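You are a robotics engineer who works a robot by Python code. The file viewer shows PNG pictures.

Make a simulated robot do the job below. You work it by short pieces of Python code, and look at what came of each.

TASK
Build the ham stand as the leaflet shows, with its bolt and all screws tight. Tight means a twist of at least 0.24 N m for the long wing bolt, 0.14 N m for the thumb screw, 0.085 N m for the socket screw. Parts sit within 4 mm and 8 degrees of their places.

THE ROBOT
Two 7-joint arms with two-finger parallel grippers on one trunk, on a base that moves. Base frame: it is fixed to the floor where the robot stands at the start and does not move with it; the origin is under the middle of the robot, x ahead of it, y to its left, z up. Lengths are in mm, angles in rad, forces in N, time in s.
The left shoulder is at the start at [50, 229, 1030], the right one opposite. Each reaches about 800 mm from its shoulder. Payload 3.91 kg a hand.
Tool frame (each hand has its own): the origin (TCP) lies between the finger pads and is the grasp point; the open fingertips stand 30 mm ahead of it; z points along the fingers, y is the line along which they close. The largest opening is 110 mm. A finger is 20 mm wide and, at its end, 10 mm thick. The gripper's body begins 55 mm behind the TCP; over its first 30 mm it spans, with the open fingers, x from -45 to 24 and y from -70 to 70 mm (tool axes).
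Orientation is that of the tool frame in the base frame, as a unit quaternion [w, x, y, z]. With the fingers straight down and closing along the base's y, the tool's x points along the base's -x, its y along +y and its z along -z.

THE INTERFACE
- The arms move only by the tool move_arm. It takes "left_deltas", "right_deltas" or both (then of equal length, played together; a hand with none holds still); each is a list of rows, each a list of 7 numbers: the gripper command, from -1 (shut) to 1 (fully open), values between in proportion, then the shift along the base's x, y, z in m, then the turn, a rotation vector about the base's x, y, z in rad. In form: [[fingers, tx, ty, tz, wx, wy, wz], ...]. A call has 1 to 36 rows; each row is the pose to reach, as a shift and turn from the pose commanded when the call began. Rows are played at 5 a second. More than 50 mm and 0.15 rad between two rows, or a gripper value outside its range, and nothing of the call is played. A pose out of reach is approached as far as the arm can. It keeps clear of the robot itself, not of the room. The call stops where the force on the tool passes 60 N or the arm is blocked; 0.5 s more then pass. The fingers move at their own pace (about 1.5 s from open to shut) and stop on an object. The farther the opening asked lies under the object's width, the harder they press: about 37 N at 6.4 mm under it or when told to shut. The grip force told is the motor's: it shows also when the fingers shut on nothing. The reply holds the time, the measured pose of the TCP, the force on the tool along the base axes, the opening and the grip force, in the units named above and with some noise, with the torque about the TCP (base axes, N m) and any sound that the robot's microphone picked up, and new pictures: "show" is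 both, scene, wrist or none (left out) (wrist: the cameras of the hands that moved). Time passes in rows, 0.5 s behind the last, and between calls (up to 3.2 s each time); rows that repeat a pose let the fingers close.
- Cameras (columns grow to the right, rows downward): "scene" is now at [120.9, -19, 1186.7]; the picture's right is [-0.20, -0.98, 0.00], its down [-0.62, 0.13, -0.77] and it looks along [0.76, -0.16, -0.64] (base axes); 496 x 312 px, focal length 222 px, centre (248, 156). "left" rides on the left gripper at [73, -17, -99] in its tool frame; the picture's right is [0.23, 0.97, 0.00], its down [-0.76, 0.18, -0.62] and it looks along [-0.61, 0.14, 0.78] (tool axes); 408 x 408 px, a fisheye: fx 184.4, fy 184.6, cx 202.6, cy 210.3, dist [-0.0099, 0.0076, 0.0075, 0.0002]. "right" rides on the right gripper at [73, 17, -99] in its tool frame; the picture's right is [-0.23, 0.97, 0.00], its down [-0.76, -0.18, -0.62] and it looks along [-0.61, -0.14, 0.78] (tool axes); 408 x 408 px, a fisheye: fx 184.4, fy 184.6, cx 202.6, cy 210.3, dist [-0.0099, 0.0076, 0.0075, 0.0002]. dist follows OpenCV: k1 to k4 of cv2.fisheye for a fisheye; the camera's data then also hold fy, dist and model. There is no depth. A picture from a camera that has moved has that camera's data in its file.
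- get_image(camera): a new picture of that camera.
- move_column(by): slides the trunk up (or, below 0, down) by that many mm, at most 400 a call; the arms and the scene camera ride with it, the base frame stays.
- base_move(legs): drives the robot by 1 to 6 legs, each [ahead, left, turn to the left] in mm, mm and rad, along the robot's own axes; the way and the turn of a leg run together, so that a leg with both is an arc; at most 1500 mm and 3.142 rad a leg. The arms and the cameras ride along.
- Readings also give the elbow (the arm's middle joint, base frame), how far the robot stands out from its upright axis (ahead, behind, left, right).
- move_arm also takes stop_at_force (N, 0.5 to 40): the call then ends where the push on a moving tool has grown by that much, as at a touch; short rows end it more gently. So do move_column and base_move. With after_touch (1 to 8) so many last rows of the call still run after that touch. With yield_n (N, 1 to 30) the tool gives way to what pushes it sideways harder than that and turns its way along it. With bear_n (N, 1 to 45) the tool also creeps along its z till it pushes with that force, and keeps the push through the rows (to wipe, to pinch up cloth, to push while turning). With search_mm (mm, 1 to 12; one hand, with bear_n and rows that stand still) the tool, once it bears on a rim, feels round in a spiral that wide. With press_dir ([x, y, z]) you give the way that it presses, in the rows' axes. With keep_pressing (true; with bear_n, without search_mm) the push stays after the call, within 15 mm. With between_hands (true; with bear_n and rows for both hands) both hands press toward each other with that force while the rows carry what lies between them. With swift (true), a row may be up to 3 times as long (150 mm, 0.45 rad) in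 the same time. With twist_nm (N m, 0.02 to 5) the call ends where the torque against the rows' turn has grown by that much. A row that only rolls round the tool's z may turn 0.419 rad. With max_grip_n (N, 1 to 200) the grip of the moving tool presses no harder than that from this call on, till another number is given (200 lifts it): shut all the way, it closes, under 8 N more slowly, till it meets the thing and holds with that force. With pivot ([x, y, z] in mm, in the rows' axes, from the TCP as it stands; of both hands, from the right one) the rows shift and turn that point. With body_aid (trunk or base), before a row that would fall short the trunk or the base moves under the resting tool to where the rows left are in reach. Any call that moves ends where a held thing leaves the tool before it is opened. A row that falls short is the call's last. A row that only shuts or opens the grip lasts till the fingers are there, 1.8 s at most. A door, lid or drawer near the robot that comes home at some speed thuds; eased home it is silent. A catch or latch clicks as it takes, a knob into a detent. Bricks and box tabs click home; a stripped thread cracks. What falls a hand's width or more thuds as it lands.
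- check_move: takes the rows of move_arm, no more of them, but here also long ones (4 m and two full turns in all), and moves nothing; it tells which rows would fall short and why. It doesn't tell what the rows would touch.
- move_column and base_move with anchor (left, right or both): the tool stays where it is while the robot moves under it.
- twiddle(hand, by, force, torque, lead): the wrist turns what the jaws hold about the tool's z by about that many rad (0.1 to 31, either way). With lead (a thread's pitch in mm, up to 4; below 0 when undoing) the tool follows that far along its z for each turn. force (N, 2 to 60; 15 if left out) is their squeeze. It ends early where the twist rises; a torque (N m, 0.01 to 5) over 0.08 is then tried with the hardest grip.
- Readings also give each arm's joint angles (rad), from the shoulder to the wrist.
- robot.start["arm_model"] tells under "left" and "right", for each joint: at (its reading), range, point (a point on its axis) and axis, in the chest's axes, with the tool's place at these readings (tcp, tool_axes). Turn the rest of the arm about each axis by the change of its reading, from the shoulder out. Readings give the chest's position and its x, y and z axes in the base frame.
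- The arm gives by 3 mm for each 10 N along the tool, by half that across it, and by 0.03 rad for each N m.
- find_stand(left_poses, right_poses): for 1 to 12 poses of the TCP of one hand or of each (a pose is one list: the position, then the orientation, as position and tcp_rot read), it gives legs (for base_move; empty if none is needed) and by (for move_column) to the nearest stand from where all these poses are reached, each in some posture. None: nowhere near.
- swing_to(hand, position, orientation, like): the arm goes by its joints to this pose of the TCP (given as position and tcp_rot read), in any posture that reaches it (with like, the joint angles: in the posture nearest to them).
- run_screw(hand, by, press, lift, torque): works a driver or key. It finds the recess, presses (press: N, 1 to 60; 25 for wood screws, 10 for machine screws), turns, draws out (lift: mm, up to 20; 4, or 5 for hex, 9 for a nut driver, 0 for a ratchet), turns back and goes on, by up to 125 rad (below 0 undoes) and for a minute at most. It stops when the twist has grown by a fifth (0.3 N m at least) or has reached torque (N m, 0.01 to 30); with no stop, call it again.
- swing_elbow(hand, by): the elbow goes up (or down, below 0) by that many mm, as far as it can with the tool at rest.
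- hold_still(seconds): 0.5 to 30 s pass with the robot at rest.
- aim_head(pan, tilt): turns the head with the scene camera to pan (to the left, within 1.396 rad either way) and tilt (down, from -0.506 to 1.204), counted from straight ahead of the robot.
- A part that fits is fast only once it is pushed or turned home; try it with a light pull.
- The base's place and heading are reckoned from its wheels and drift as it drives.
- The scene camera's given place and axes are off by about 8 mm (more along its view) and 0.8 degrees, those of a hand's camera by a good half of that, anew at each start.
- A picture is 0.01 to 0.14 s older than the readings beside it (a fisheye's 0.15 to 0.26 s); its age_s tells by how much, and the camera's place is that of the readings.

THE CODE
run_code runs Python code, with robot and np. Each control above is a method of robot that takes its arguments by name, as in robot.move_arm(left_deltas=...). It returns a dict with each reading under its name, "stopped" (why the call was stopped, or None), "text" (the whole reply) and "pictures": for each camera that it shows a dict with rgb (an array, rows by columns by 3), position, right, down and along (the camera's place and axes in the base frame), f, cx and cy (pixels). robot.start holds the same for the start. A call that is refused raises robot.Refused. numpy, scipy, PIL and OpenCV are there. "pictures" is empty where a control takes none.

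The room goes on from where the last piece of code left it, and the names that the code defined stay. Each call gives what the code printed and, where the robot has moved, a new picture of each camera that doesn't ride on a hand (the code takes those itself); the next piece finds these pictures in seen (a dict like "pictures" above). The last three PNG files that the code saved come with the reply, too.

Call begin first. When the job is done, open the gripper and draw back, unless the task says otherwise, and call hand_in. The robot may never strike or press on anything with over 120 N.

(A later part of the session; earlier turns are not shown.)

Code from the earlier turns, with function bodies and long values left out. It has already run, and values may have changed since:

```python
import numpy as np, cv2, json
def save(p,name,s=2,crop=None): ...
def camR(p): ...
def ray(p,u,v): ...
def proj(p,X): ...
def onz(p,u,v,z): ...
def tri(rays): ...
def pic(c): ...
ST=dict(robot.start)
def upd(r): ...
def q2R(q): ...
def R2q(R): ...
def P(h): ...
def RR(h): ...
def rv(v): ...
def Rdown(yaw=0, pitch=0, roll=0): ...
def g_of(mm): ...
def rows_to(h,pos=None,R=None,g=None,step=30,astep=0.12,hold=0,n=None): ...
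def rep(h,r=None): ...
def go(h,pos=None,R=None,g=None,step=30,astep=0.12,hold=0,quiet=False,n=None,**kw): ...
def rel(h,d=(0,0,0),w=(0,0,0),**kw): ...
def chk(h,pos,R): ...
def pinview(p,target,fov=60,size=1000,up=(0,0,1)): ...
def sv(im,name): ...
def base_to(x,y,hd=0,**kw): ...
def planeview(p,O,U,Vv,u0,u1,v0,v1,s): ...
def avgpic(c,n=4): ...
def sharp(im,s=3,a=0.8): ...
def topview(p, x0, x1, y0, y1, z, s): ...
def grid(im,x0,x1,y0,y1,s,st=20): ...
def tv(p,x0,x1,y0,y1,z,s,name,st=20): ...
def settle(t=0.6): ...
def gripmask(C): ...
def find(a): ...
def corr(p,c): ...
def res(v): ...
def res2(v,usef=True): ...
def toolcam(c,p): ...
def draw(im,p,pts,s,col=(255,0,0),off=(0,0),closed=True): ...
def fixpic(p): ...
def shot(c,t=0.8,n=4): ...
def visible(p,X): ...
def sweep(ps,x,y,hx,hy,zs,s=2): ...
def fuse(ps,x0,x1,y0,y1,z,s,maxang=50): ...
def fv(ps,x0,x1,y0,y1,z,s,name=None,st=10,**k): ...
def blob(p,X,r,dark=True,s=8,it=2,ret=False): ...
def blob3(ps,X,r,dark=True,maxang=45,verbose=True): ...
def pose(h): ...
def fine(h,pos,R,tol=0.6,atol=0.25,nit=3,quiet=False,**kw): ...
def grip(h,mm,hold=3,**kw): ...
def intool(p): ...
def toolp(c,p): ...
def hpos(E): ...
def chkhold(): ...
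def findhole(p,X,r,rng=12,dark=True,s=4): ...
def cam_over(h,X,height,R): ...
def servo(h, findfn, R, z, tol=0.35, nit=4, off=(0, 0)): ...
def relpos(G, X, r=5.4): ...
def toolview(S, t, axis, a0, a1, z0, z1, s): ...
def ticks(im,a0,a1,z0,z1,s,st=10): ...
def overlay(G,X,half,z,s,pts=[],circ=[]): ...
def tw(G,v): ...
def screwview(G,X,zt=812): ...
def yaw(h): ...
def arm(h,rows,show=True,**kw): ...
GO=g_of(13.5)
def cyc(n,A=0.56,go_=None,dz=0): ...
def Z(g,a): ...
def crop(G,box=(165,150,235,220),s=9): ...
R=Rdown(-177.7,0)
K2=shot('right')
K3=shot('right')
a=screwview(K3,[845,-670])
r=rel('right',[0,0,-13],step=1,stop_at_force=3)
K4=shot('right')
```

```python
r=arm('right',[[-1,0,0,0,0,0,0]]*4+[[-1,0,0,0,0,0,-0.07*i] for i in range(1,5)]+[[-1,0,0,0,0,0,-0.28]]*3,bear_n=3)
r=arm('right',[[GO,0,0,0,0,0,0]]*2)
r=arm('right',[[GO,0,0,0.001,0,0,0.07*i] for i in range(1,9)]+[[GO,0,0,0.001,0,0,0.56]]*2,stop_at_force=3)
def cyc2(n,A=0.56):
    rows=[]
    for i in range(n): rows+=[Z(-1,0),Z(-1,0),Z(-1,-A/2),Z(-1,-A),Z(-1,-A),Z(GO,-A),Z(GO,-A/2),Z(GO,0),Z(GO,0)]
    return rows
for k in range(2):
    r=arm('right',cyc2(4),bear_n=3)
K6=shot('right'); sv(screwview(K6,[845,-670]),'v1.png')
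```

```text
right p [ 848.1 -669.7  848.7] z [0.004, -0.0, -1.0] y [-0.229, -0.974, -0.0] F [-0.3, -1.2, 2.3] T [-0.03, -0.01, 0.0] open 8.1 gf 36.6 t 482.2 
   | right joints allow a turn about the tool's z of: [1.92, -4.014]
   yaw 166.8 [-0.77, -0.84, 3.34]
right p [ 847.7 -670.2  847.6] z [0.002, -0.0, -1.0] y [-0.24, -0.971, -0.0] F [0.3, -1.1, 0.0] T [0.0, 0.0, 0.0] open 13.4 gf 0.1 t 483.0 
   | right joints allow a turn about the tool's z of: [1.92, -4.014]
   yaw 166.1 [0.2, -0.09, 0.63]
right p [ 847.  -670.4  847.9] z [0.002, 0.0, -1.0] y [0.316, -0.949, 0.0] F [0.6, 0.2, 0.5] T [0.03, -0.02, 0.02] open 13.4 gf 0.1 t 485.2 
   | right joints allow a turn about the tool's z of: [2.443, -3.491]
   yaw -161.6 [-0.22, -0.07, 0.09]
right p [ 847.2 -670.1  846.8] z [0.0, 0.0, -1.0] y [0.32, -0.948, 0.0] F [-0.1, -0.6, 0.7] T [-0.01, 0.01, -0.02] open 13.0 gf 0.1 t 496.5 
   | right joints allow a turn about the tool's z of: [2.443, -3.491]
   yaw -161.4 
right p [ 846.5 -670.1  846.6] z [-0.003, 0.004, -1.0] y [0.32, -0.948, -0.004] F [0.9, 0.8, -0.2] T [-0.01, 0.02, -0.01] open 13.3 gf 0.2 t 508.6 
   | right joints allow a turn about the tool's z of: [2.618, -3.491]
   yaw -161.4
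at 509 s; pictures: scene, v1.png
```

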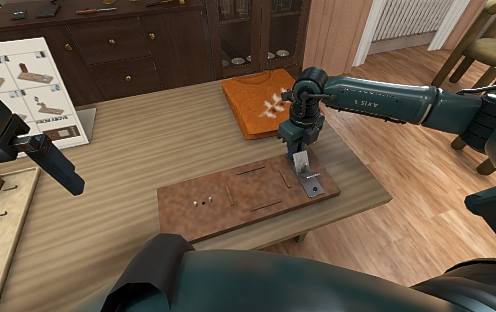

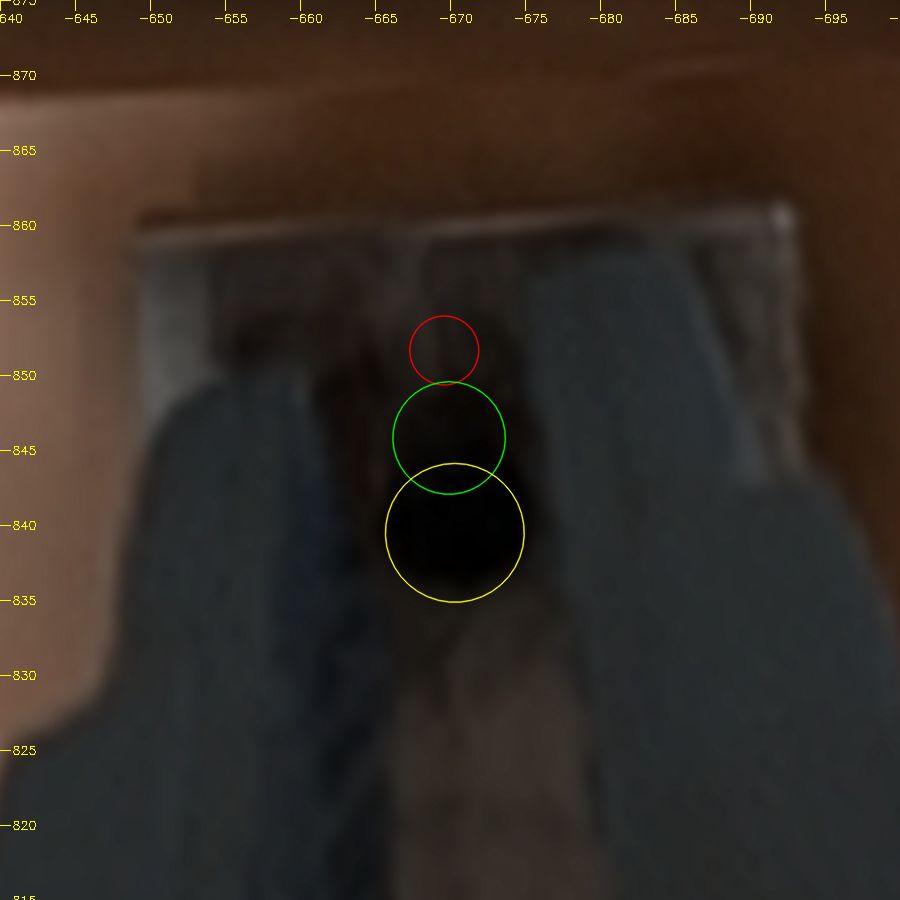

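```python
r=arm('right',[Z(GO,-0.05)]*2,show=False)
r=arm('right',[Z(-1,0)]*2,show=False)
r=rel('right',[0,0,1.3],quiet=True,hold=3); print('pull',P('right'),r['right_mean force'])
r=rel('right',[0,0,-1.3],quiet=True,hold=1)
r=arm('right',[Z(GO,0)]*2,show=False)
r=rel('right',[0.5,0,-7],step=1,stop_at_force=2.5); print('plate touch',pose('right')[0])
r=rel('right',[0,0,1.5],quiet=True); r=settle(); print(pose('right')[0],yaw('right'),r['right_mean force'])
def tz(h,n=4):
    v=[]
    for i in range(n): r=settle(0.5); v.append(r[h+'_wrist_torque'])
    return np.mean(v,0).round(3)
def wrap(a): return (a+180)%360-180
def stroke(h,y0,A,gc,gopen,tw=0.05,nrow=2,**kw):
    b=np.radians(wrap(y0-yaw(h))); n=max(1,int(np.ceil(abs(b)/0.3)))
    if abs(b)<0.02: b=0
    arm(h,[Z(gopen,0)]+[Z(gopen,b*(i+1)/n) for i in range(n)]+[Z(gopen,b),Z(gc,b)],show=False)
    gf=ST[h+'_gripper_force']
    r=arm(h,[Z(gc,-A*(i+1)/nrow) for i in range(nrow)],show=False,twist_nm=tw,**kw)
    print('yaw %.1f'%yaw(h),'Tz',ST[h+'_wrist_torque'][2],'F',ST[h+'_ft_force'],'open',ST[h+'_opening'],'gf',ST[h+'_gripper_force'],'z',P(h)[2],(r['stopped'] or '')[:90],[l for l in r['text'].split('\n') if 'sound' in l or 'heard' in l or 'micro' in l])
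    return r
for k in range(12):
    r=stroke('right',-164.5,0.46,g_of(6.0),GO)
    if r['stopped']: break
```

```text
pull [ 846.3 -669.9  846.3] [-0.05, 0.13, -2.41]
right p [ 846.3 -669.7  843. ] z [-0.005, 0.003, -1.0] y [0.271, -0.962, -0.005] F [-1.1, -0.7, -0.3] T [0.0, 0.0, -0.03] open 13.5 gf 0.0 t 514.6 STOP: stopped in row 5 (right hand): the force on the tool changed by as much as was asked; the commanded pose now lies on the row's line, as far along as the tool got
   | right joints allow a turn about the tool's z of: [2.443, -3.491]
   | stopped in row 5 (right hand): the force on the tool changed by as much as was asked; the commanded pose now lies on the row's line, as far along as the tool got
plate touch [ 846.42 -669.86  843.13]
[ 847.36 -670.13  843.65] -164.258599801593 [-0.08, 0.13, 0.03]
yaw 169.3 Tz -0.01 F [0.6, 0.5, 0.2] open 8.8 gf 24.5 z 843.5  []
yaw 168.9 Tz -0.01 F [-1.2, 0.9, 0.4] open 8.9 gf 24.1 z 843.8  []
yaw 169.4 Tz 0.01 F [-0.5, 0.6, 0.2] open 9.0 gf 23.8 z 843.9  []
yaw 168.9 Tz 0.02 F [-0.4, 0.9, -0.4] open 8.3 gf 25.0 z 844.8  []
yaw 169.3 Tz -0.03 F [0.6, -1.0, 0.3] open 9.0 gf 24.0 z 843.6  []
yaw 169.0 Tz 0.01 F [-0.1, 0.0, 0.0] open 8.4 gf 25.2 z 844.0  []
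yaw 169.2 Tz 0.01 F [-0.1, 0.3, 0.2] open 9.2 gf 24.5 z 844.0  []
yaw 169.3 Tz 0.02 F [0.1, -0.5, -0.9] open 9.0 gf 24.1 z 843.7  []
yaw 168.8 Tz 0.01 F [-2.6, -0.4, 2.9] open 8.8 gf 24.0 z 845.3  []
yaw 169.3 Tz 0.0 F [0.0, -0.1, 0.1] open 8.8 gf 23.7 z 844.9  []
yaw 169.1 Tz 0.0 F [0.3, 0.3, -0.4] open 8.4 gf 24.5 z 844.2  []
yaw 169.1 Tz 0.04 F [-0.1, 0.3, 0.4] open 8.6 gf 24.4 z 844.6  []
at 549 s; pictures: scene
```

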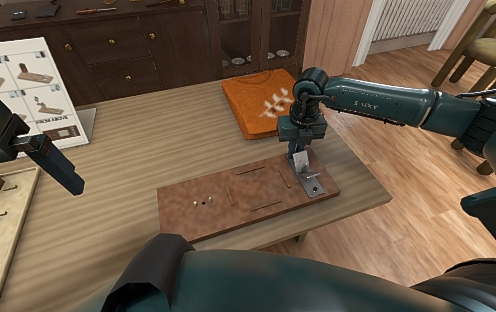

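```python
for k in range(24):
    r=stroke('right',-164.5,0.46,g_of(7.0),GO)
    if r['stopped'] or ST['right_wrist_torque'][2]>0.07: break
K7=shot('right'); sv(screwview(K7,[845,-670]),'v1.png')
```

```text
yaw 169.2 Tz -0.02 F [-0.1, -0.1, -0.8] open 8.9 gf 22.0 z 845.5  []
yaw 169.2 Tz -0.01 F [0.8, -0.2, 0.2] open 9.1 gf 22.3 z 845.5  []
yaw 169.1 Tz 0.03 F [-2.1, -0.4, 3.4] open 8.9 gf 10.2 z 845.9  []
yaw 169.1 Tz -0.01 F [1.2, 3.9, -0.2] open 9.0 gf 21.9 z 844.4  []
yaw 169.2 Tz -0.01 F [1.1, -0.1, 0.1] open 8.9 gf 22.6 z 844.5  []
yaw 169.1 Tz 0.01 F [-1.4, 0.2, -1.0] open 9.0 gf 22.9 z 844.5  []
yaw 169.0 Tz 0.0 F [-1.4, -0.1, 0.7] open 9.1 gf 22.9 z 844.4  []
yaw 169.1 Tz -0.01 F [0.2, -0.1, 0.1] open 8.2 gf 21.5 z 844.6  []
yaw 169.2 Tz 0.01 F [-0.3, 0.5, 2.9] open 8.9 gf 22.3 z 845.6  []
yaw 169.2 Tz 0.0 F [-2.0, 0.9, 0.5] open 8.4 gf 21.8 z 844.5  []
yaw 169.0 Tz -0.01 F [0.1, 0.4, -0.2] open 8.8 gf 22.6 z 844.4  []
yaw 169.3 Tz 0.0 F [-2.4, 0.9, 0.4] open 8.7 gf 22.8 z 843.6  []
yaw 169.2 Tz 0.0 F [-0.7, -0.6, 2.5] open 8.7 gf 22.8 z 844.8  []
yaw 169.0 Tz 0.02 F [-1.0, -0.9, 0.0] open 8.8 gf 23.2 z 844.8  []
yaw 169.2 Tz 0.0 F [-0.4, -0.2, -0.1] open 8.7 gf 23.3 z 844.5  []
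yaw 169.0 Tz 0.02 F [-0.4, 3.0, 0.0] open 9.1 gf 21.9 z 844.6  []
yaw 169.6 Tz -0.04 F [-1.0, 3.5, 0.0] open 8.2 gf 20.7 z 844.8  []
yaw 168.6 Tz 0.01 F [-0.2, 1.2, 0.0] open 8.9 gf 22.4 z 844.8  []
yaw 169.6 Tz 0.04 F [-0.1, -0.1, 2.4] open 8.6 gf 22.7 z 844.2  []
yaw 168.8 Tz 0.02 F [0.8, 1.7, -0.3] open 8.8 gf 22.9 z 844.3  []
yaw 169.0 Tz 0.03 F [-0.2, -0.7, 0.8] open 9.2 gf 22.9 z 844.6  []
yaw 169.6 Tz 0.05 F [0.4, 0.6, -0.6] open 9.2 gf 23.3 z 844.3  []
yaw 169.2 Tz -0.03 F [1.3, -0.1, -0.4] open 9.3 gf 22.6 z 844.3  []
yaw 168.9 Tz -0.01 F [-0.9, -0.2, -0.2] open 8.4 gf 22.3 z 844.4  []
at 617 s; pictures: scene, v1.png
```

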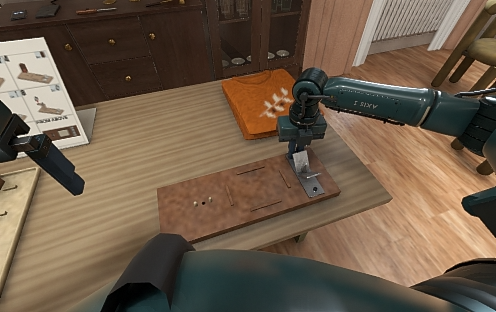

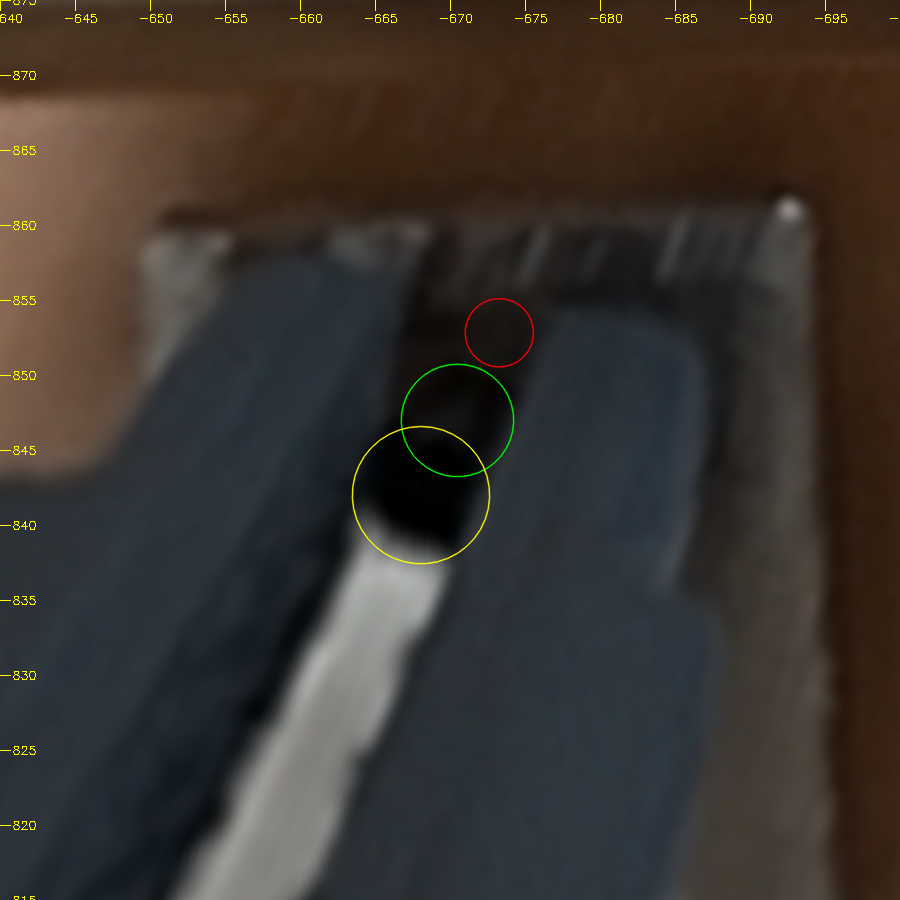

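```python
def headtop(h,ycen,up=12):
    b=np.radians(wrap(ycen-yaw(h)))
    arm(h,[Z(GO,0),Z(GO,b/2),Z(GO,b)],show=False)
    rel(h,[0,0,up],step=4,quiet=True); arm(h,[Z(-1,0)],show=False); settle()
    r=rel(h,[0,0,-14],step=0.5,stop_at_force=2.5,quiet=True); settle(); z=pose(h)[0][2]
    rel(h,[0,0,3],quiet=True); arm(h,[Z(GO,0)]*2,show=False)
    r=rel(h,[0,0,-16],step=0.5,stop_at_force=2.5,quiet=True); settle(); z2=pose(h)[0][2]
    rel(h,[0,0,1.3],quiet=True); settle()
    print('head top',z-30,'plate',z2-30,'height',z-z2,'now',pose(h)[0])
headtop('right',-177.7)
```

```text
right p [ 847.1 -670.5  848.9] z [0.0, -0.002, -1.0] y [0.034, -0.999, 0.002] F [0.5, 0.2, 0.3] T [0.02, -0.03, 0.01] open 0.0 gf 24.9 t 624.5 STOP: stopped in row 19 (right hand): the force on the tool changed by as much as was asked; the commanded pose now lies on the row's line, as far along as the tool got
   | right joints allow a turn about the tool's z of: [2.269, -3.665]
   | stopped in row 19 (right hand): the force on the tool changed by as much as was asked; the commanded pose now lies on the row's line, as far along as the tool got
right p [ 847.4 -671.1  843.8] z [0.0, 0.0, -1.0] y [0.034, -0.999, 0.0] F [0.9, 0.1, 1.2] T [-0.03, 0.0, 0.02] open 14.1 gf 0.1 t 631.2 STOP: stopped in row 21 (right hand): the force on the tool changed by as much as was asked; the commanded pose now lies on the row's line, as far along as the tool got
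   | right joints allow a turn about the tool's z of: [2.269, -3.665]
   | stopped in row 21 (right hand): the force on the tool changed by as much as was asked; the commanded pose now lies on the row's line, as far along as the tool got
head top 820.0581206670671 plate 812.8583320830153 height 7.1997885840518165 now [ 847.09 -671.32  845.34]
at 633 s; pictures: scene
```

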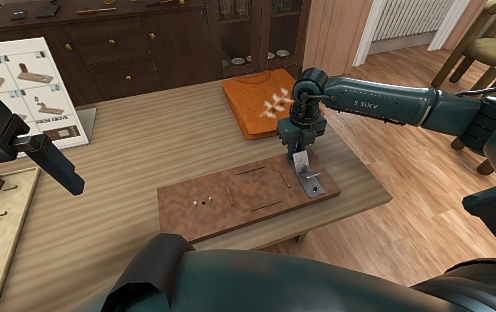

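```python
rel('right',[0,0,-0.6],quiet=True)
for k in range(20):
    r=stroke('right',-164.5,0.46,g_of(7.0),GO,nrow=3)
    if r['stopped'] or ST['right_wrist_torque'][2]>0.06: break
print(tz('right'))
```

```text
yaw 169.3 Tz 0.02 F [-1.3, 3.0, 0.1] open 8.8 gf 21.0 z 843.6  []
yaw 169.0 Tz -0.03 F [-0.7, 0.5, 0.5] open 8.7 gf 21.2 z 844.0  []
yaw 169.2 Tz 0.01 F [-2.4, 1.6, 0.3] open 8.8 gf 22.8 z 844.1  []
yaw 168.9 Tz 0.01 F [-2.1, 2.3, 0.5] open 8.6 gf 22.5 z 843.8  []
yaw 169.1 Tz -0.01 F [0.6, 2.8, 1.7] open 7.8 gf 19.4 z 845.5  []
yaw 169.6 Tz 0.06 F [-2.9, 2.2, -0.8] open 9.2 gf 21.4 z 844.4  []
yaw 169.2 Tz 0.0 F [0.2, -0.2, 0.7] open 8.3 gf 22.3 z 845.3  []
yaw 168.7 Tz 0.0 F [0.5, 0.2, 1.2] open 8.6 gf 21.0 z 843.8  []
yaw 169.3 Tz 0.05 F [0.2, -0.1, 2.9] open 8.0 gf 20.6 z 845.2  []
yaw 169.1 Tz -0.03 F [-0.2, -0.5, 0.5] open 8.4 gf 20.0 z 845.0  []
yaw 169.2 Tz -0.03 F [0.7, -0.1, 0.2] open 7.9 gf 19.3 z 845.3  []
yaw 169.2 Tz 0.01 F [0.3, 0.6, 0.0] open 8.9 gf 10.6 z 844.4  []
yaw -173.9 Tz 0.0 F [-0.7, 0.9, -0.2] open 9.0 gf 22.3 z 843.9 stopped in row 3 (right hand): the torque grew by the amount asked; the commanded pose is  []
[ 0.01  0.   -0.01]
at 676 s; pictures: scene
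```

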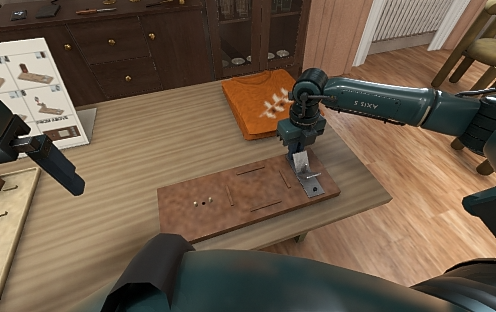

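```python
def creep(h,step,n,limit,g=-1,ns=3):
    for i in range(n):
        r=arm(h,[Z(g,-step)],show=False); t=[r[h+'_wrist_torque'][2]]
        for j in range(ns-1): t.append(settle(0.5)[h+'_wrist_torque'][2])
        print('yaw %.1f'%yaw(h),'Tz',t,'mean %.3f'%np.mean(t),'F',ST[h+'_ft_force'],'open',ST[h+'_opening'],'z',P(h)[2],[l for l in r['text'].split('\n') if 'sound' in l or 'heard' in l or 'micro' in l])
        if np.mean(t)>limit: return True
    return False
arm('right',[Z(-1,0)],show=False)
creep('right',0.04,7,0.12)
```

```text
yaw -176.3 Tz [0.03, 0.03, 0.03] mean 0.030 F [0.8, 0.0, 1.4] open 8.8 z 843.9 []
yaw -178.4 Tz [0.02, 0.02, 0.0] mean 0.013 F [-0.1, -0.5, 0.4] open 8.8 z 843.9 []
yaw 179.1 Tz [0.02, 0.01, -0.03] mean 0.000 F [0.0, -0.5, 1.0] open 8.8 z 843.9 []
yaw 177.0 Tz [0.06, 0.0, 0.0] mean 0.020 F [0.0, 0.7, 0.7] open 8.8 z 843.9 []
yaw 174.6 Tz [0.05, 0.0, -0.01] mean 0.013 F [-0.6, 0.1, -0.2] open 8.8 z 843.9 []
yaw 172.1 Tz [0.08, 0.03, 0.0] mean 0.037 F [1.0, 0.3, -0.7] open 8.8 z 843.9 []
yaw 170.0 Tz [0.05, 0.0, 0.03] mean 0.027 F [-1.1, -2.2, 1.1] open 8.5 z 843.9 []
at 686 s; pictures: scene
```

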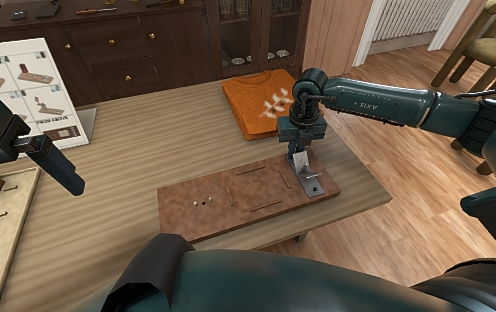

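```python
for k in range(10):
    r=stroke('right',-164.5,0.46,-1,GO,nrow=6,tw=0.07)
    t=tz('right',3); print('   rest',t)
    if r['stopped'] or t[2]>0.06: break
```

```text
yaw 169.1 Tz 0.06 F [0.6, 0.2, 0.1] open 8.7 gf 37.0 z 844.5  []
   rest [ 0.   -0.01  0.02]
yaw -178.2 Tz 0.0 F [0.0, -0.5, 0.4] open 8.4 gf 37.3 z 844.6 stopped in row 4 (right hand): the torque grew by the amount asked; the commanded pose is  []
   rest [-0.02  0.03  0.  ]
at 698 s; pictures: scene
```

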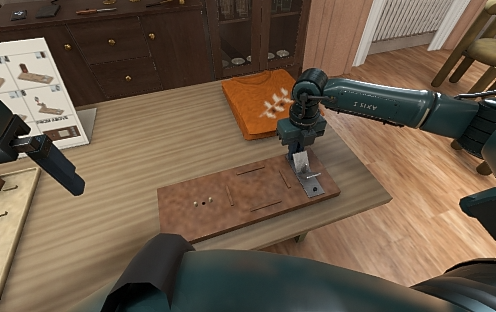

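```python
def stroke(h,y0,A,gc,gopen,tw=0.05,nrow=2,**kw):
    b=np.radians(wrap(y0-yaw(h))); n=max(1,int(np.ceil(abs(b)/0.3)))
    if abs(b)<0.02: b=0
    arm(h,[Z(gopen,0)]+[Z(gopen,b*(i+1)/n) for i in range(n)]+[Z(gopen,b),Z(gc,b),Z(gc,b)],show=False)
    o0=ST[h+'_opening']; f0=ST[h+'_ft_force']
    r=arm(h,[Z(gc,-A*(i+1)/nrow) for i in range(nrow)],show=False,twist_nm=tw,**kw)
    print('yaw %.1f'%yaw(h),'Tz',ST[h+'_wrist_torque'][2],'F',f0,ST[h+'_ft_force'],'open',o0,ST[h+'_opening'],'gf',ST[h+'_gripper_force'],'z',P(h)[2],(r['stopped'] or '')[:190],[l for l in r['text'].split('\n') if 'sound' in l or 'heard' in l or 'micro' in l])
    return r
for k in range(8):
    r=stroke('right',-164.5,0.46,-1,GO,nrow=6,tw=0.10)
    if r['stopped']: break
print(r['text'])
```

```text
yaw 169.6 Tz 0.05 F [-0.5, -0.1, 0.5] [-0.7, -1.8, 0.1] open 8.5 8.4 gf 36.9 z 844.7  []
yaw 168.9 Tz 0.08 F [-0.2, -1.3, 0.3] [0.8, 3.4, -0.6] open 8.8 8.4 gf 37.3 z 845.0  []
yaw 169.2 Tz 0.0 F [-0.1, 1.0, 0.4] [-0.2, -1.1, 2.0] open 8.8 8.0 gf 36.7 z 845.6  []
yaw 169.4 Tz 0.06 F [-0.1, -0.9, 0.4] [-0.1, -0.3, 2.3] open 8.7 7.8 gf 37.2 z 845.8  []
yaw 168.9 Tz 0.07 F [-1.9, 0.2, -0.1] [-0.7, 0.7, 0.5] open 8.8 8.3 gf 37.1 z 844.5  []
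yaw 169.0 Tz 0.04 F [-0.1, 0.4, 0.0] [-0.4, 0.4, 3.9] open 8.9 7.5 gf 36.7 z 845.3  []
yaw 169.6 Tz 0.07 F [-0.2, 0.5, -0.6] [-0.7, 0.7, -0.3] open 8.7 8.4 gf 37.3 z 844.7  []
yaw 168.7 Tz 0.0 F [-0.7, -0.4, 1.4] [0.9, 0.4, 2.7] open 8.7 7.5 gf 36.2 z 845.5  []
t: 729.9
left_position: [700.8, -210.8, 1079.0]
left_tcp_rot: [-0.003, -0.006, 1.0, 0.001]
left_ft_force: [0.1, 0.2, -0.3]
left_wrist_torque: [-0.01, -0.03, 0.0]
left_opening: 110.1
left_gripper_force: 0.1
left_joint angles: [2.225, 0.983, -1.829, 2.271, -1.107, 1.576, -1.894]
left_elbow: [587.8, 67.1, 1260.4]
right_position: [847.7, -669.8, 845.5]
right_tcp_rot: [-0.001, 0.995, -0.098, 0.0]
right_ft_force: [0.9, 0.4, 2.7]
right_wrist_torque: [0.0, -0.03, 0.0]
right_opening: 7.5
right_gripper_force: 36.2
right_joint angles: [1.082, 0.908, -1.281, 1.728, -1.874, 1.513, 0.986]
right_elbow: [624.8, -869.2, 1056.7]
right joints allow a turn about the tool's z of: [2.094, -4.014]
trunk travel left (down, up): [-372.0, 131.0]
robot x, y, heading: [385.3, -407.2, 0.005]
stands out: [555.0, 295.0, 540.0, 530.0]
chest position: [386.0, -407.8, 1150.5]
chest axes: [[1.0, 0.005, 0.0002], [-0.005, 1.0, -0.0001], [-0.0002, 0.0001, 1.0]]
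head pan, tilt: [-0.3, 0.848]
at 730 s; pictures: scene
```

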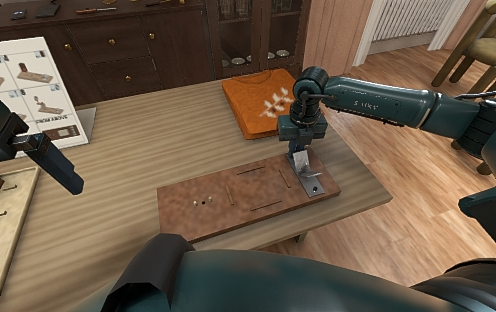

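```python
b=np.radians(wrap(-177.7-yaw('right')))
arm('right',[Z(GO,0),Z(GO,b/2),Z(GO,b)],show=False)
rel('right',[0,0,70],step=10,quiet=True)
go('right',[780,-620,1020],Rdown(-90,0),g=1,quiet=True); go('right',[760,-620,1020],Rdown(0,0),quiet=True)
r=upd(robot.aim_head(pan=0.1,tilt=0.8))
base_to(385,100)
R=Rdown(59,0)
r=go('left',[925,345,1000],R,g=g_of(30)); M1=shot('left')
r=go('left',[925,345,935],R,step=15); M2=shot('left')
sv(np.hstack([grid(sharp(topview(G,860,970,250,400,786,6),6,0.8),860,970,250,400,6,10) for G in (M1,M2)]),'v1.png')
```

```text
base [390.9, 106.3, -0.003] None
left p [ 925.1  344.8 1000. ] z [-0.004, -0.0, -1.0] y [-0.858, 0.514, 0.004] F [0.3, 0.1, 0.2] T [0.01, -0.03, 0.0] open 29.9 gf 0.1 t 747.7 
   | left joints allow a turn about the tool's z of: [1.571, -4.538]
left p [923.2 344.2 934.3] z [-0.002, -0.001, -1.0] y [-0.856, 0.516, 0.001] F [-0.9, 0.9, 0.2] T [0.01, -0.01, -0.01] open 29.9 gf 0.1 t 750.5 
   | left joints allow a turn about the tool's z of: [1.571, -4.538]
at 751 s; pictures: scene, v1.png
```

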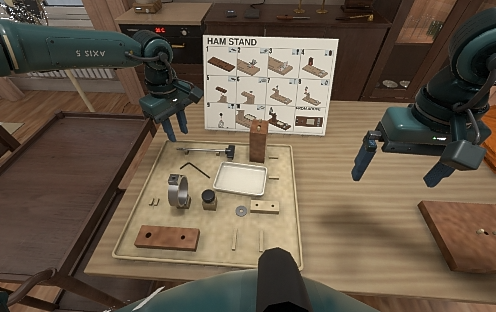

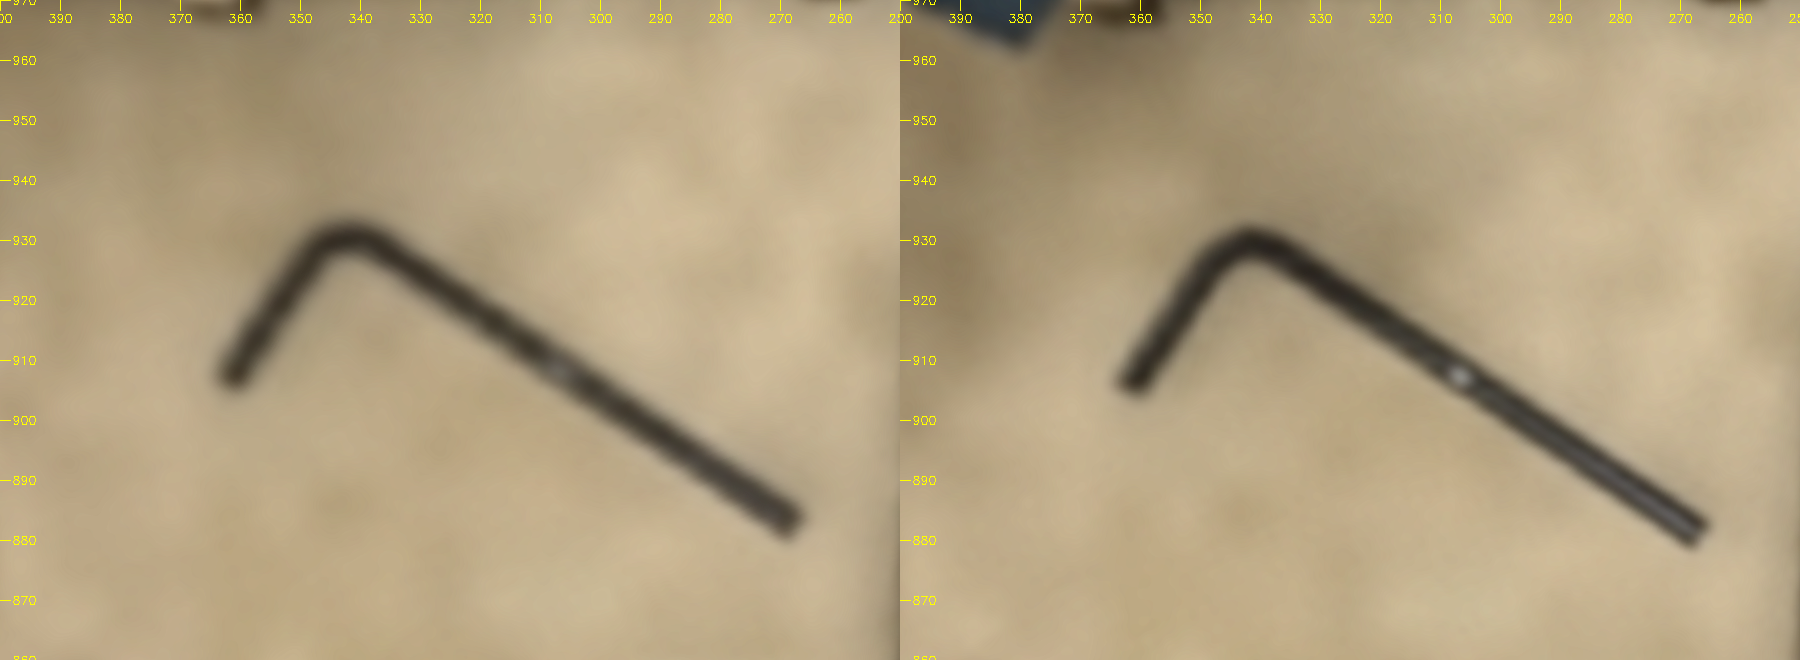

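```python
KEY0=dict(tip=(881.3,266.2),corner=(932.3,343.8),base=list(ST['robot x, y, heading']))
R=Rdown(56.7,0); gp=np.array([932.3,343.8])-51*np.array([np.cos(np.radians(56.7)),np.sin(np.radians(56.7))]); print(gp)
r=go('left',[gp[0],gp[1],850],R,g=g_of(18),step=15,stop_at_force=4); M3=shot('left')
r=go('left',[gp[0],gp[1],826],R,step=5,stop_at_force=3); M4=shot('left')
def ov(G,x0,x1,y0,y1,z,s,lines):
    im=sharp(topview(G,x0,x1,y0,y1,z,s),s*0.8,0.7); o=G['position']
    def px(Q):
        Q=o+(np.array(Q,float)-o)*(z-o[2])/(Q[2]-o[2]); return [(y1-Q[1])*s,(x1-Q[0])*s]
    for pts,col in lines: cv2.polylines(im,[np.round(np.array([px(q) for q in pts])*16).astype(np.int32)],False,col,1,cv2.LINE_AA,4)
    return grid(im,x0,x1,y0,y1,s,10)
def axis_lines(G,z,L=50):
    c=G['tcp']+G['Rt'][:,2]*(z-G['tcp'][2])/G['Rt'][2,2]
    return [([c-L*G['Rt'][:,0],c+L*G['Rt'][:,0]],(255,0,0)),([c-15*G['Rt'][:,1],c+15*G['Rt'][:,1]],(0,255,0))]
sv(np.hstack([ov(G,860,950,250,370,786,7,axis_lines(G,786)) for G in (M3,M4)]),'v1.png')
```

```text
[904.3  301.17]
left p [907.1 303.4 850.5] z [0.003, 0.004, -1.0] y [-0.838, 0.545, -0.0] F [0.3, 0.1, 0.1] T [0.0, 0.0, 0.02] open 17.5 gf 0.0 t 755.7 
   | left joints allow a turn about the tool's z of: [1.571, -4.363]
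left p [903.3 298.4 827. ] z [0.004, 0.002, -1.0] y [-0.834, 0.551, -0.002] F [0.0, -0.3, 0.4] T [0.04, -0.02, 0.0] open 17.5 gf 0.1 t 758.0 
   | left joints allow a turn about the tool's z of: [1.571, -4.363]
at 759 s; pictures: scene, v1.png
```

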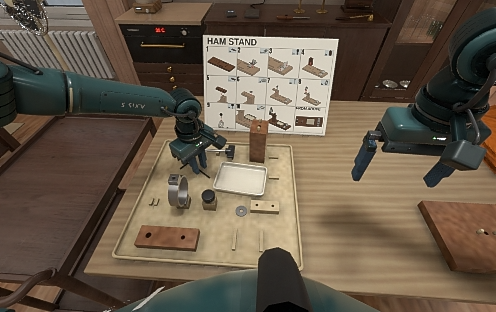

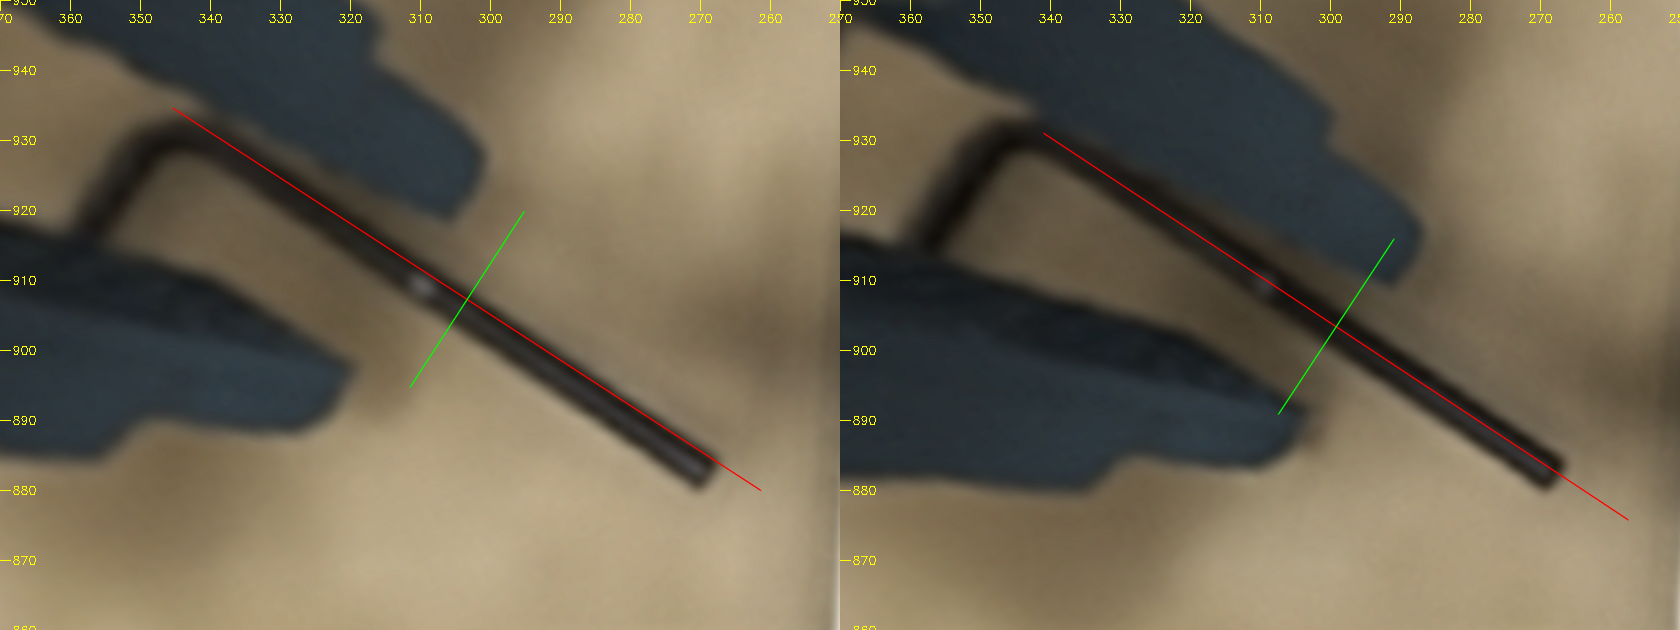

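```python
r=rel('left',[0,0,-16],step=1,stop_at_force=2.5); r=settle(); print(pose('left')[0],r['left_mean force'])
r=rel('left',[0,0,0.3],quiet=True)
r=grip('left',None); r=settle(); print(r['left_mean force']); M5=shot('left',0); print(M5['tcp'])
r=rel('left',[0,0,8],step=1); M6=shot('left'); print(M6['tcp'])
sv(np.hstack([ov(G,860,950,250,370,G['tcp'][2]-28,7,axis_lines(G,G['tcp'][2]-28)) for G in (M5,M6)]),'v1.png')
```

```text
left p [902.9 299.6 815.3] z [0.004, 0.002, -1.0] y [-0.834, 0.551, -0.002] F [0.6, 0.0, 0.3] T [-0.01, 0.02, -0.04] open 17.5 gf 0.0 t 762.0 STOP: stopped in row 13 (left hand): the force on the tool changed by as much as was asked; the commanded pose now lies on the row's line, as far along as the tool got
   | left joints allow a turn about the tool's z of: [1.571, -4.363]
   | stopped in row 13 (left hand): the force on the tool changed by as much as was asked; the commanded pose now lies on the row's line, as far along as the tool got
[903.3  299.77 815.28] [0.24, -0.31, 0.36]
left p [902.9 299.7 815.4] z [0.004, 0.0, -1.0] y [-0.834, 0.551, -0.004] F [-0.4, 0.2, 1.4] T [0.01, -0.04, -0.02] open 4.4 gf 36.9 t 764.2 
   | left joints allow a turn about the tool's z of: [1.571, -4.363]
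[-0.21, -0.08, 0.43]
[903.29 299.82 815.38]
left p [904.2 300.2 823.9] z [0.004, 0.002, -1.0] y [-0.834, 0.551, -0.002] F [0.2, -0.6, -0.8] T [-0.04, 0.02, 0.01] open 4.4 gf 37.1 t 766.8 
   | left joints allow a turn about the tool's z of: [1.571, -4.363]
[903.7  300.28 823.5 ]
at 768 s; pictures: scene, v1.png
```

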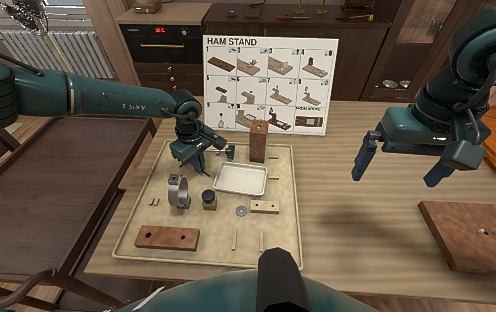

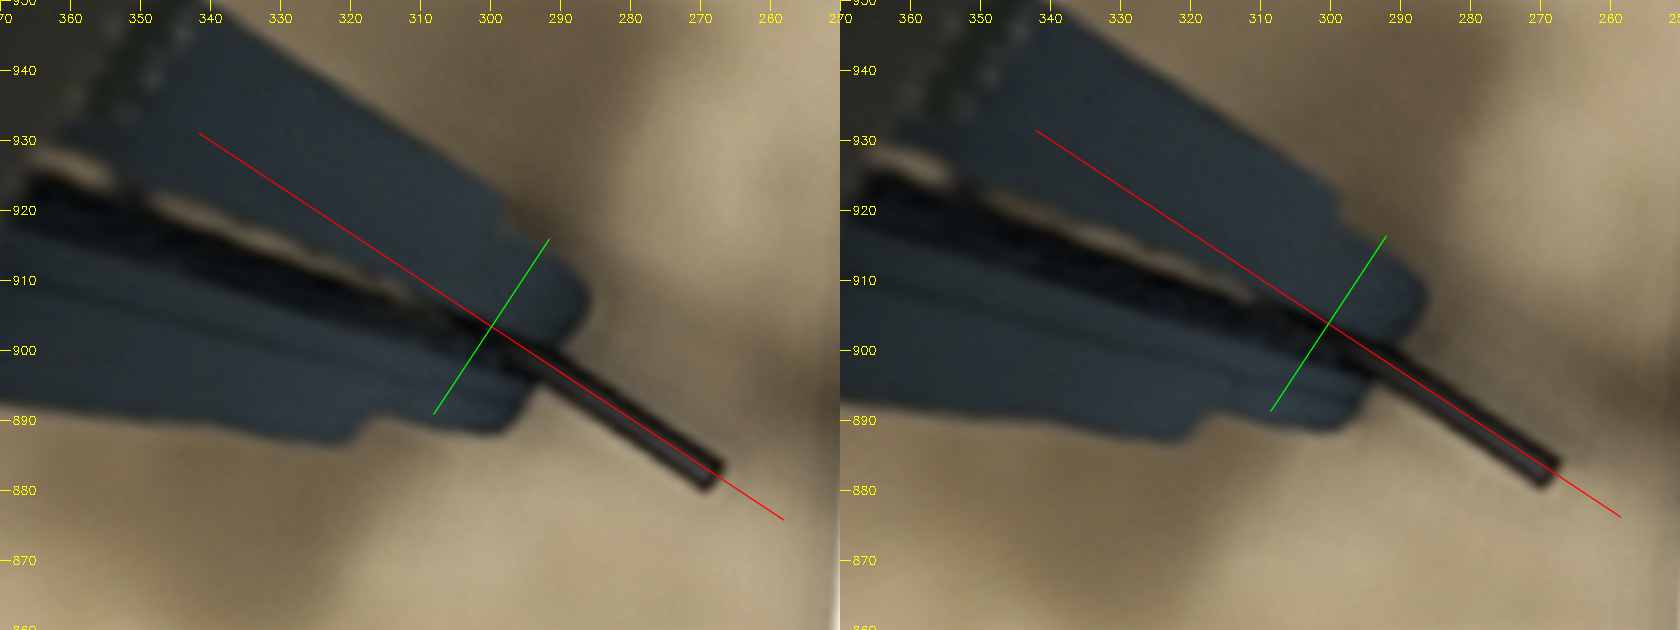

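```python
r=rel('left',[0,0,150],step=15)
r=go('right',[740,-260,1080],Rdown(0,0),g=1,quiet=True)
r=go('left',[800,230,985],step=20)
r=upd(robot.aim_head(pan=0.0,tilt=0.7))
base_to(385,-200)
rep('left'); rep('right')
for yw in (-50,-70,-30): chk('left',[820,-210,960],Rdown(yw,90))
```

```text
left p [903.7 298.8 974.1] z [-0.006, -0.001, -1.0] y [-0.834, 0.552, 0.005] F [-0.1, -0.3, -0.6] T [0.01, 0.02, 0.02] open 4.4 gf 37.5 t 769.9 
   | left joints allow a turn about the tool's z of: [1.571, -4.538]
left p [801.2 230.5 984.9] z [-0.004, -0.0, -1.0] y [-0.834, 0.552, 0.004] F [1.0, -0.4, -0.1] T [-0.05, -0.01, 0.02] open 4.4 gf 37.1 t 773.5 
   | left joints allow a turn about the tool's z of: [2.094, -4.189]
base [382.3, -210.6, 0.004] None
left p [796.3 -83.1 985.5] z [-0.006, -0.001, -1.0] y [-0.837, 0.547, 0.005] F [-0.7, 1.3, 0.6] T [0.02, 0.02, -0.02] open 4.4 gf 37.5 t 777.9 
right p [ 736.3 -572.9 1080.8] z [0.0, -0.002, -1.0] y [-0.004, 1.0, -0.002] F [-0.3, 1.0, -0.5] T [-0.03, 0.01, -0.03] open 109.3 gf 0.1 t 777.9 
left hand would fall short: row 4, 5, 6 (row 4: joint 5 at its end (1 is at the shoulder); short by 9.0 mm and 0.175 rad; another posture of the arm reaches the last pose; with body_aid the robot looks for a place from which the rows are in reach)
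every row is in reach
left hand would fall short: row 5, 6 (row 5: joint 3, 5 at its end (1 is at the shoulder); short by 10.0 mm and 0.192 rad; another posture of the arm reaches the last pose; with body_aid the robot looks for a place from which the rows are in reach)
at 778 s; pictures: scene
```

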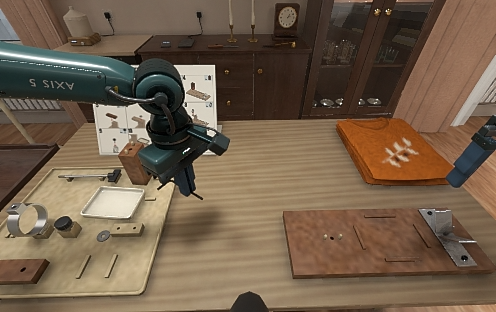

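```python
RH=Rdown(-70,90)
r=go('left',[820,-200,1010],step=20,quiet=True)
chk('left',[820,-200,1010],RH)
r=go('left',[820,-200,1010],RH,astep=0.1)
print(ST['left_elbow'],ST['left_joint angles'])
S=shot('scene'); save(S,'s.png',3)
```

```text
every row is in reach
left p [ 819.9 -198.8 1008.6] z [0.341, -0.94, 0.0] y [0.94, 0.341, 0.0] F [0.4, 0.8, 0.0] T [-0.01, -0.06, 0.0] open 4.4 gf 37.0 t 786.0 
   | left joints allow a turn about the tool's z of: [0.698, -6.283]
[617.8, 244.2, 1040.1] [1.004, 0.871, -1.4, 2.044, -2.742, -0.103, -2.416]
at 787 s; pictures: scene, s.png
```

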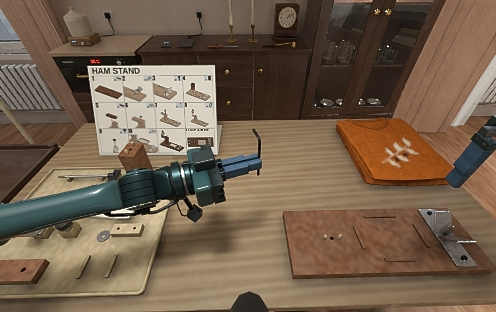

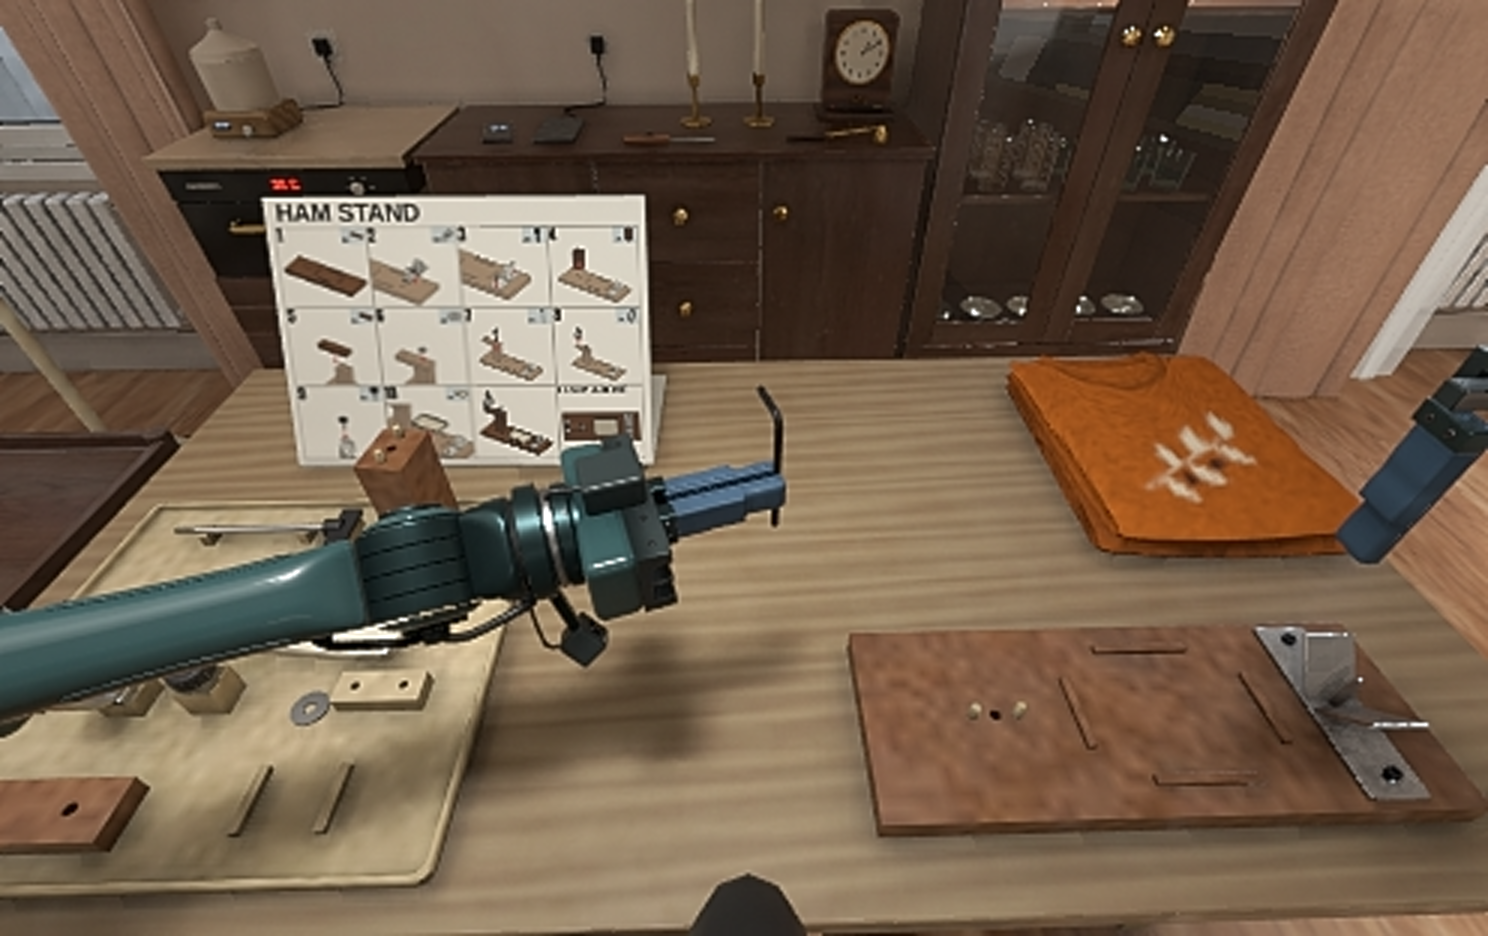

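```python
pl,Rl=pose('left'); KA=pl+27.5*Rl[:,2]; print(KA)
RK=Rdown(20,0)
r=go('right',[800,-330,1150],RK,g=g_of(40))
N1=shot('right')
r=go('right',[KA[0],KA[1],KA[2]+105],RK,step=15); N2=shot('right')
keypts=lambda pl,Rl:[pl+Rl@np.array(v) for v in ([40,0,27.5],[-53,0,27.5],[-53,32,27.5])]
out=[]
for G in (N1,N2):
    V=pinview(G,KA+[0,0,15],50,800); im=V['rgb'].copy(); draw(im,V,keypts(pl,Rl),1,closed=False); out.append(im)
sv(np.hstack(out),'v1.png')
```

```text
[ 828.94 -224.06 1008.6 ]
right p [ 801.1 -329.8 1150.2] z [-0.002, -0.002, -1.0] y [-0.343, 0.939, -0.002] F [0.3, 1.1, 0.1] T [0.0, 0.01, -0.04] open 40.4 gf 0.1 t 789.1 
   | right joints allow a turn about the tool's z of: [5.76, -0.698]
right p [ 830.6 -224.  1113.7] z [-0.002, -0.002, -1.0] y [-0.343, 0.939, -0.002] F [-0.2, -0.4, 0.2] T [-0.03, 0.01, -0.02] open 40.4 gf 0.1 t 791.8 
   | right joints allow a turn about the tool's z of: [5.76, -0.698]
at 793 s; pictures: scene, v1.png
```

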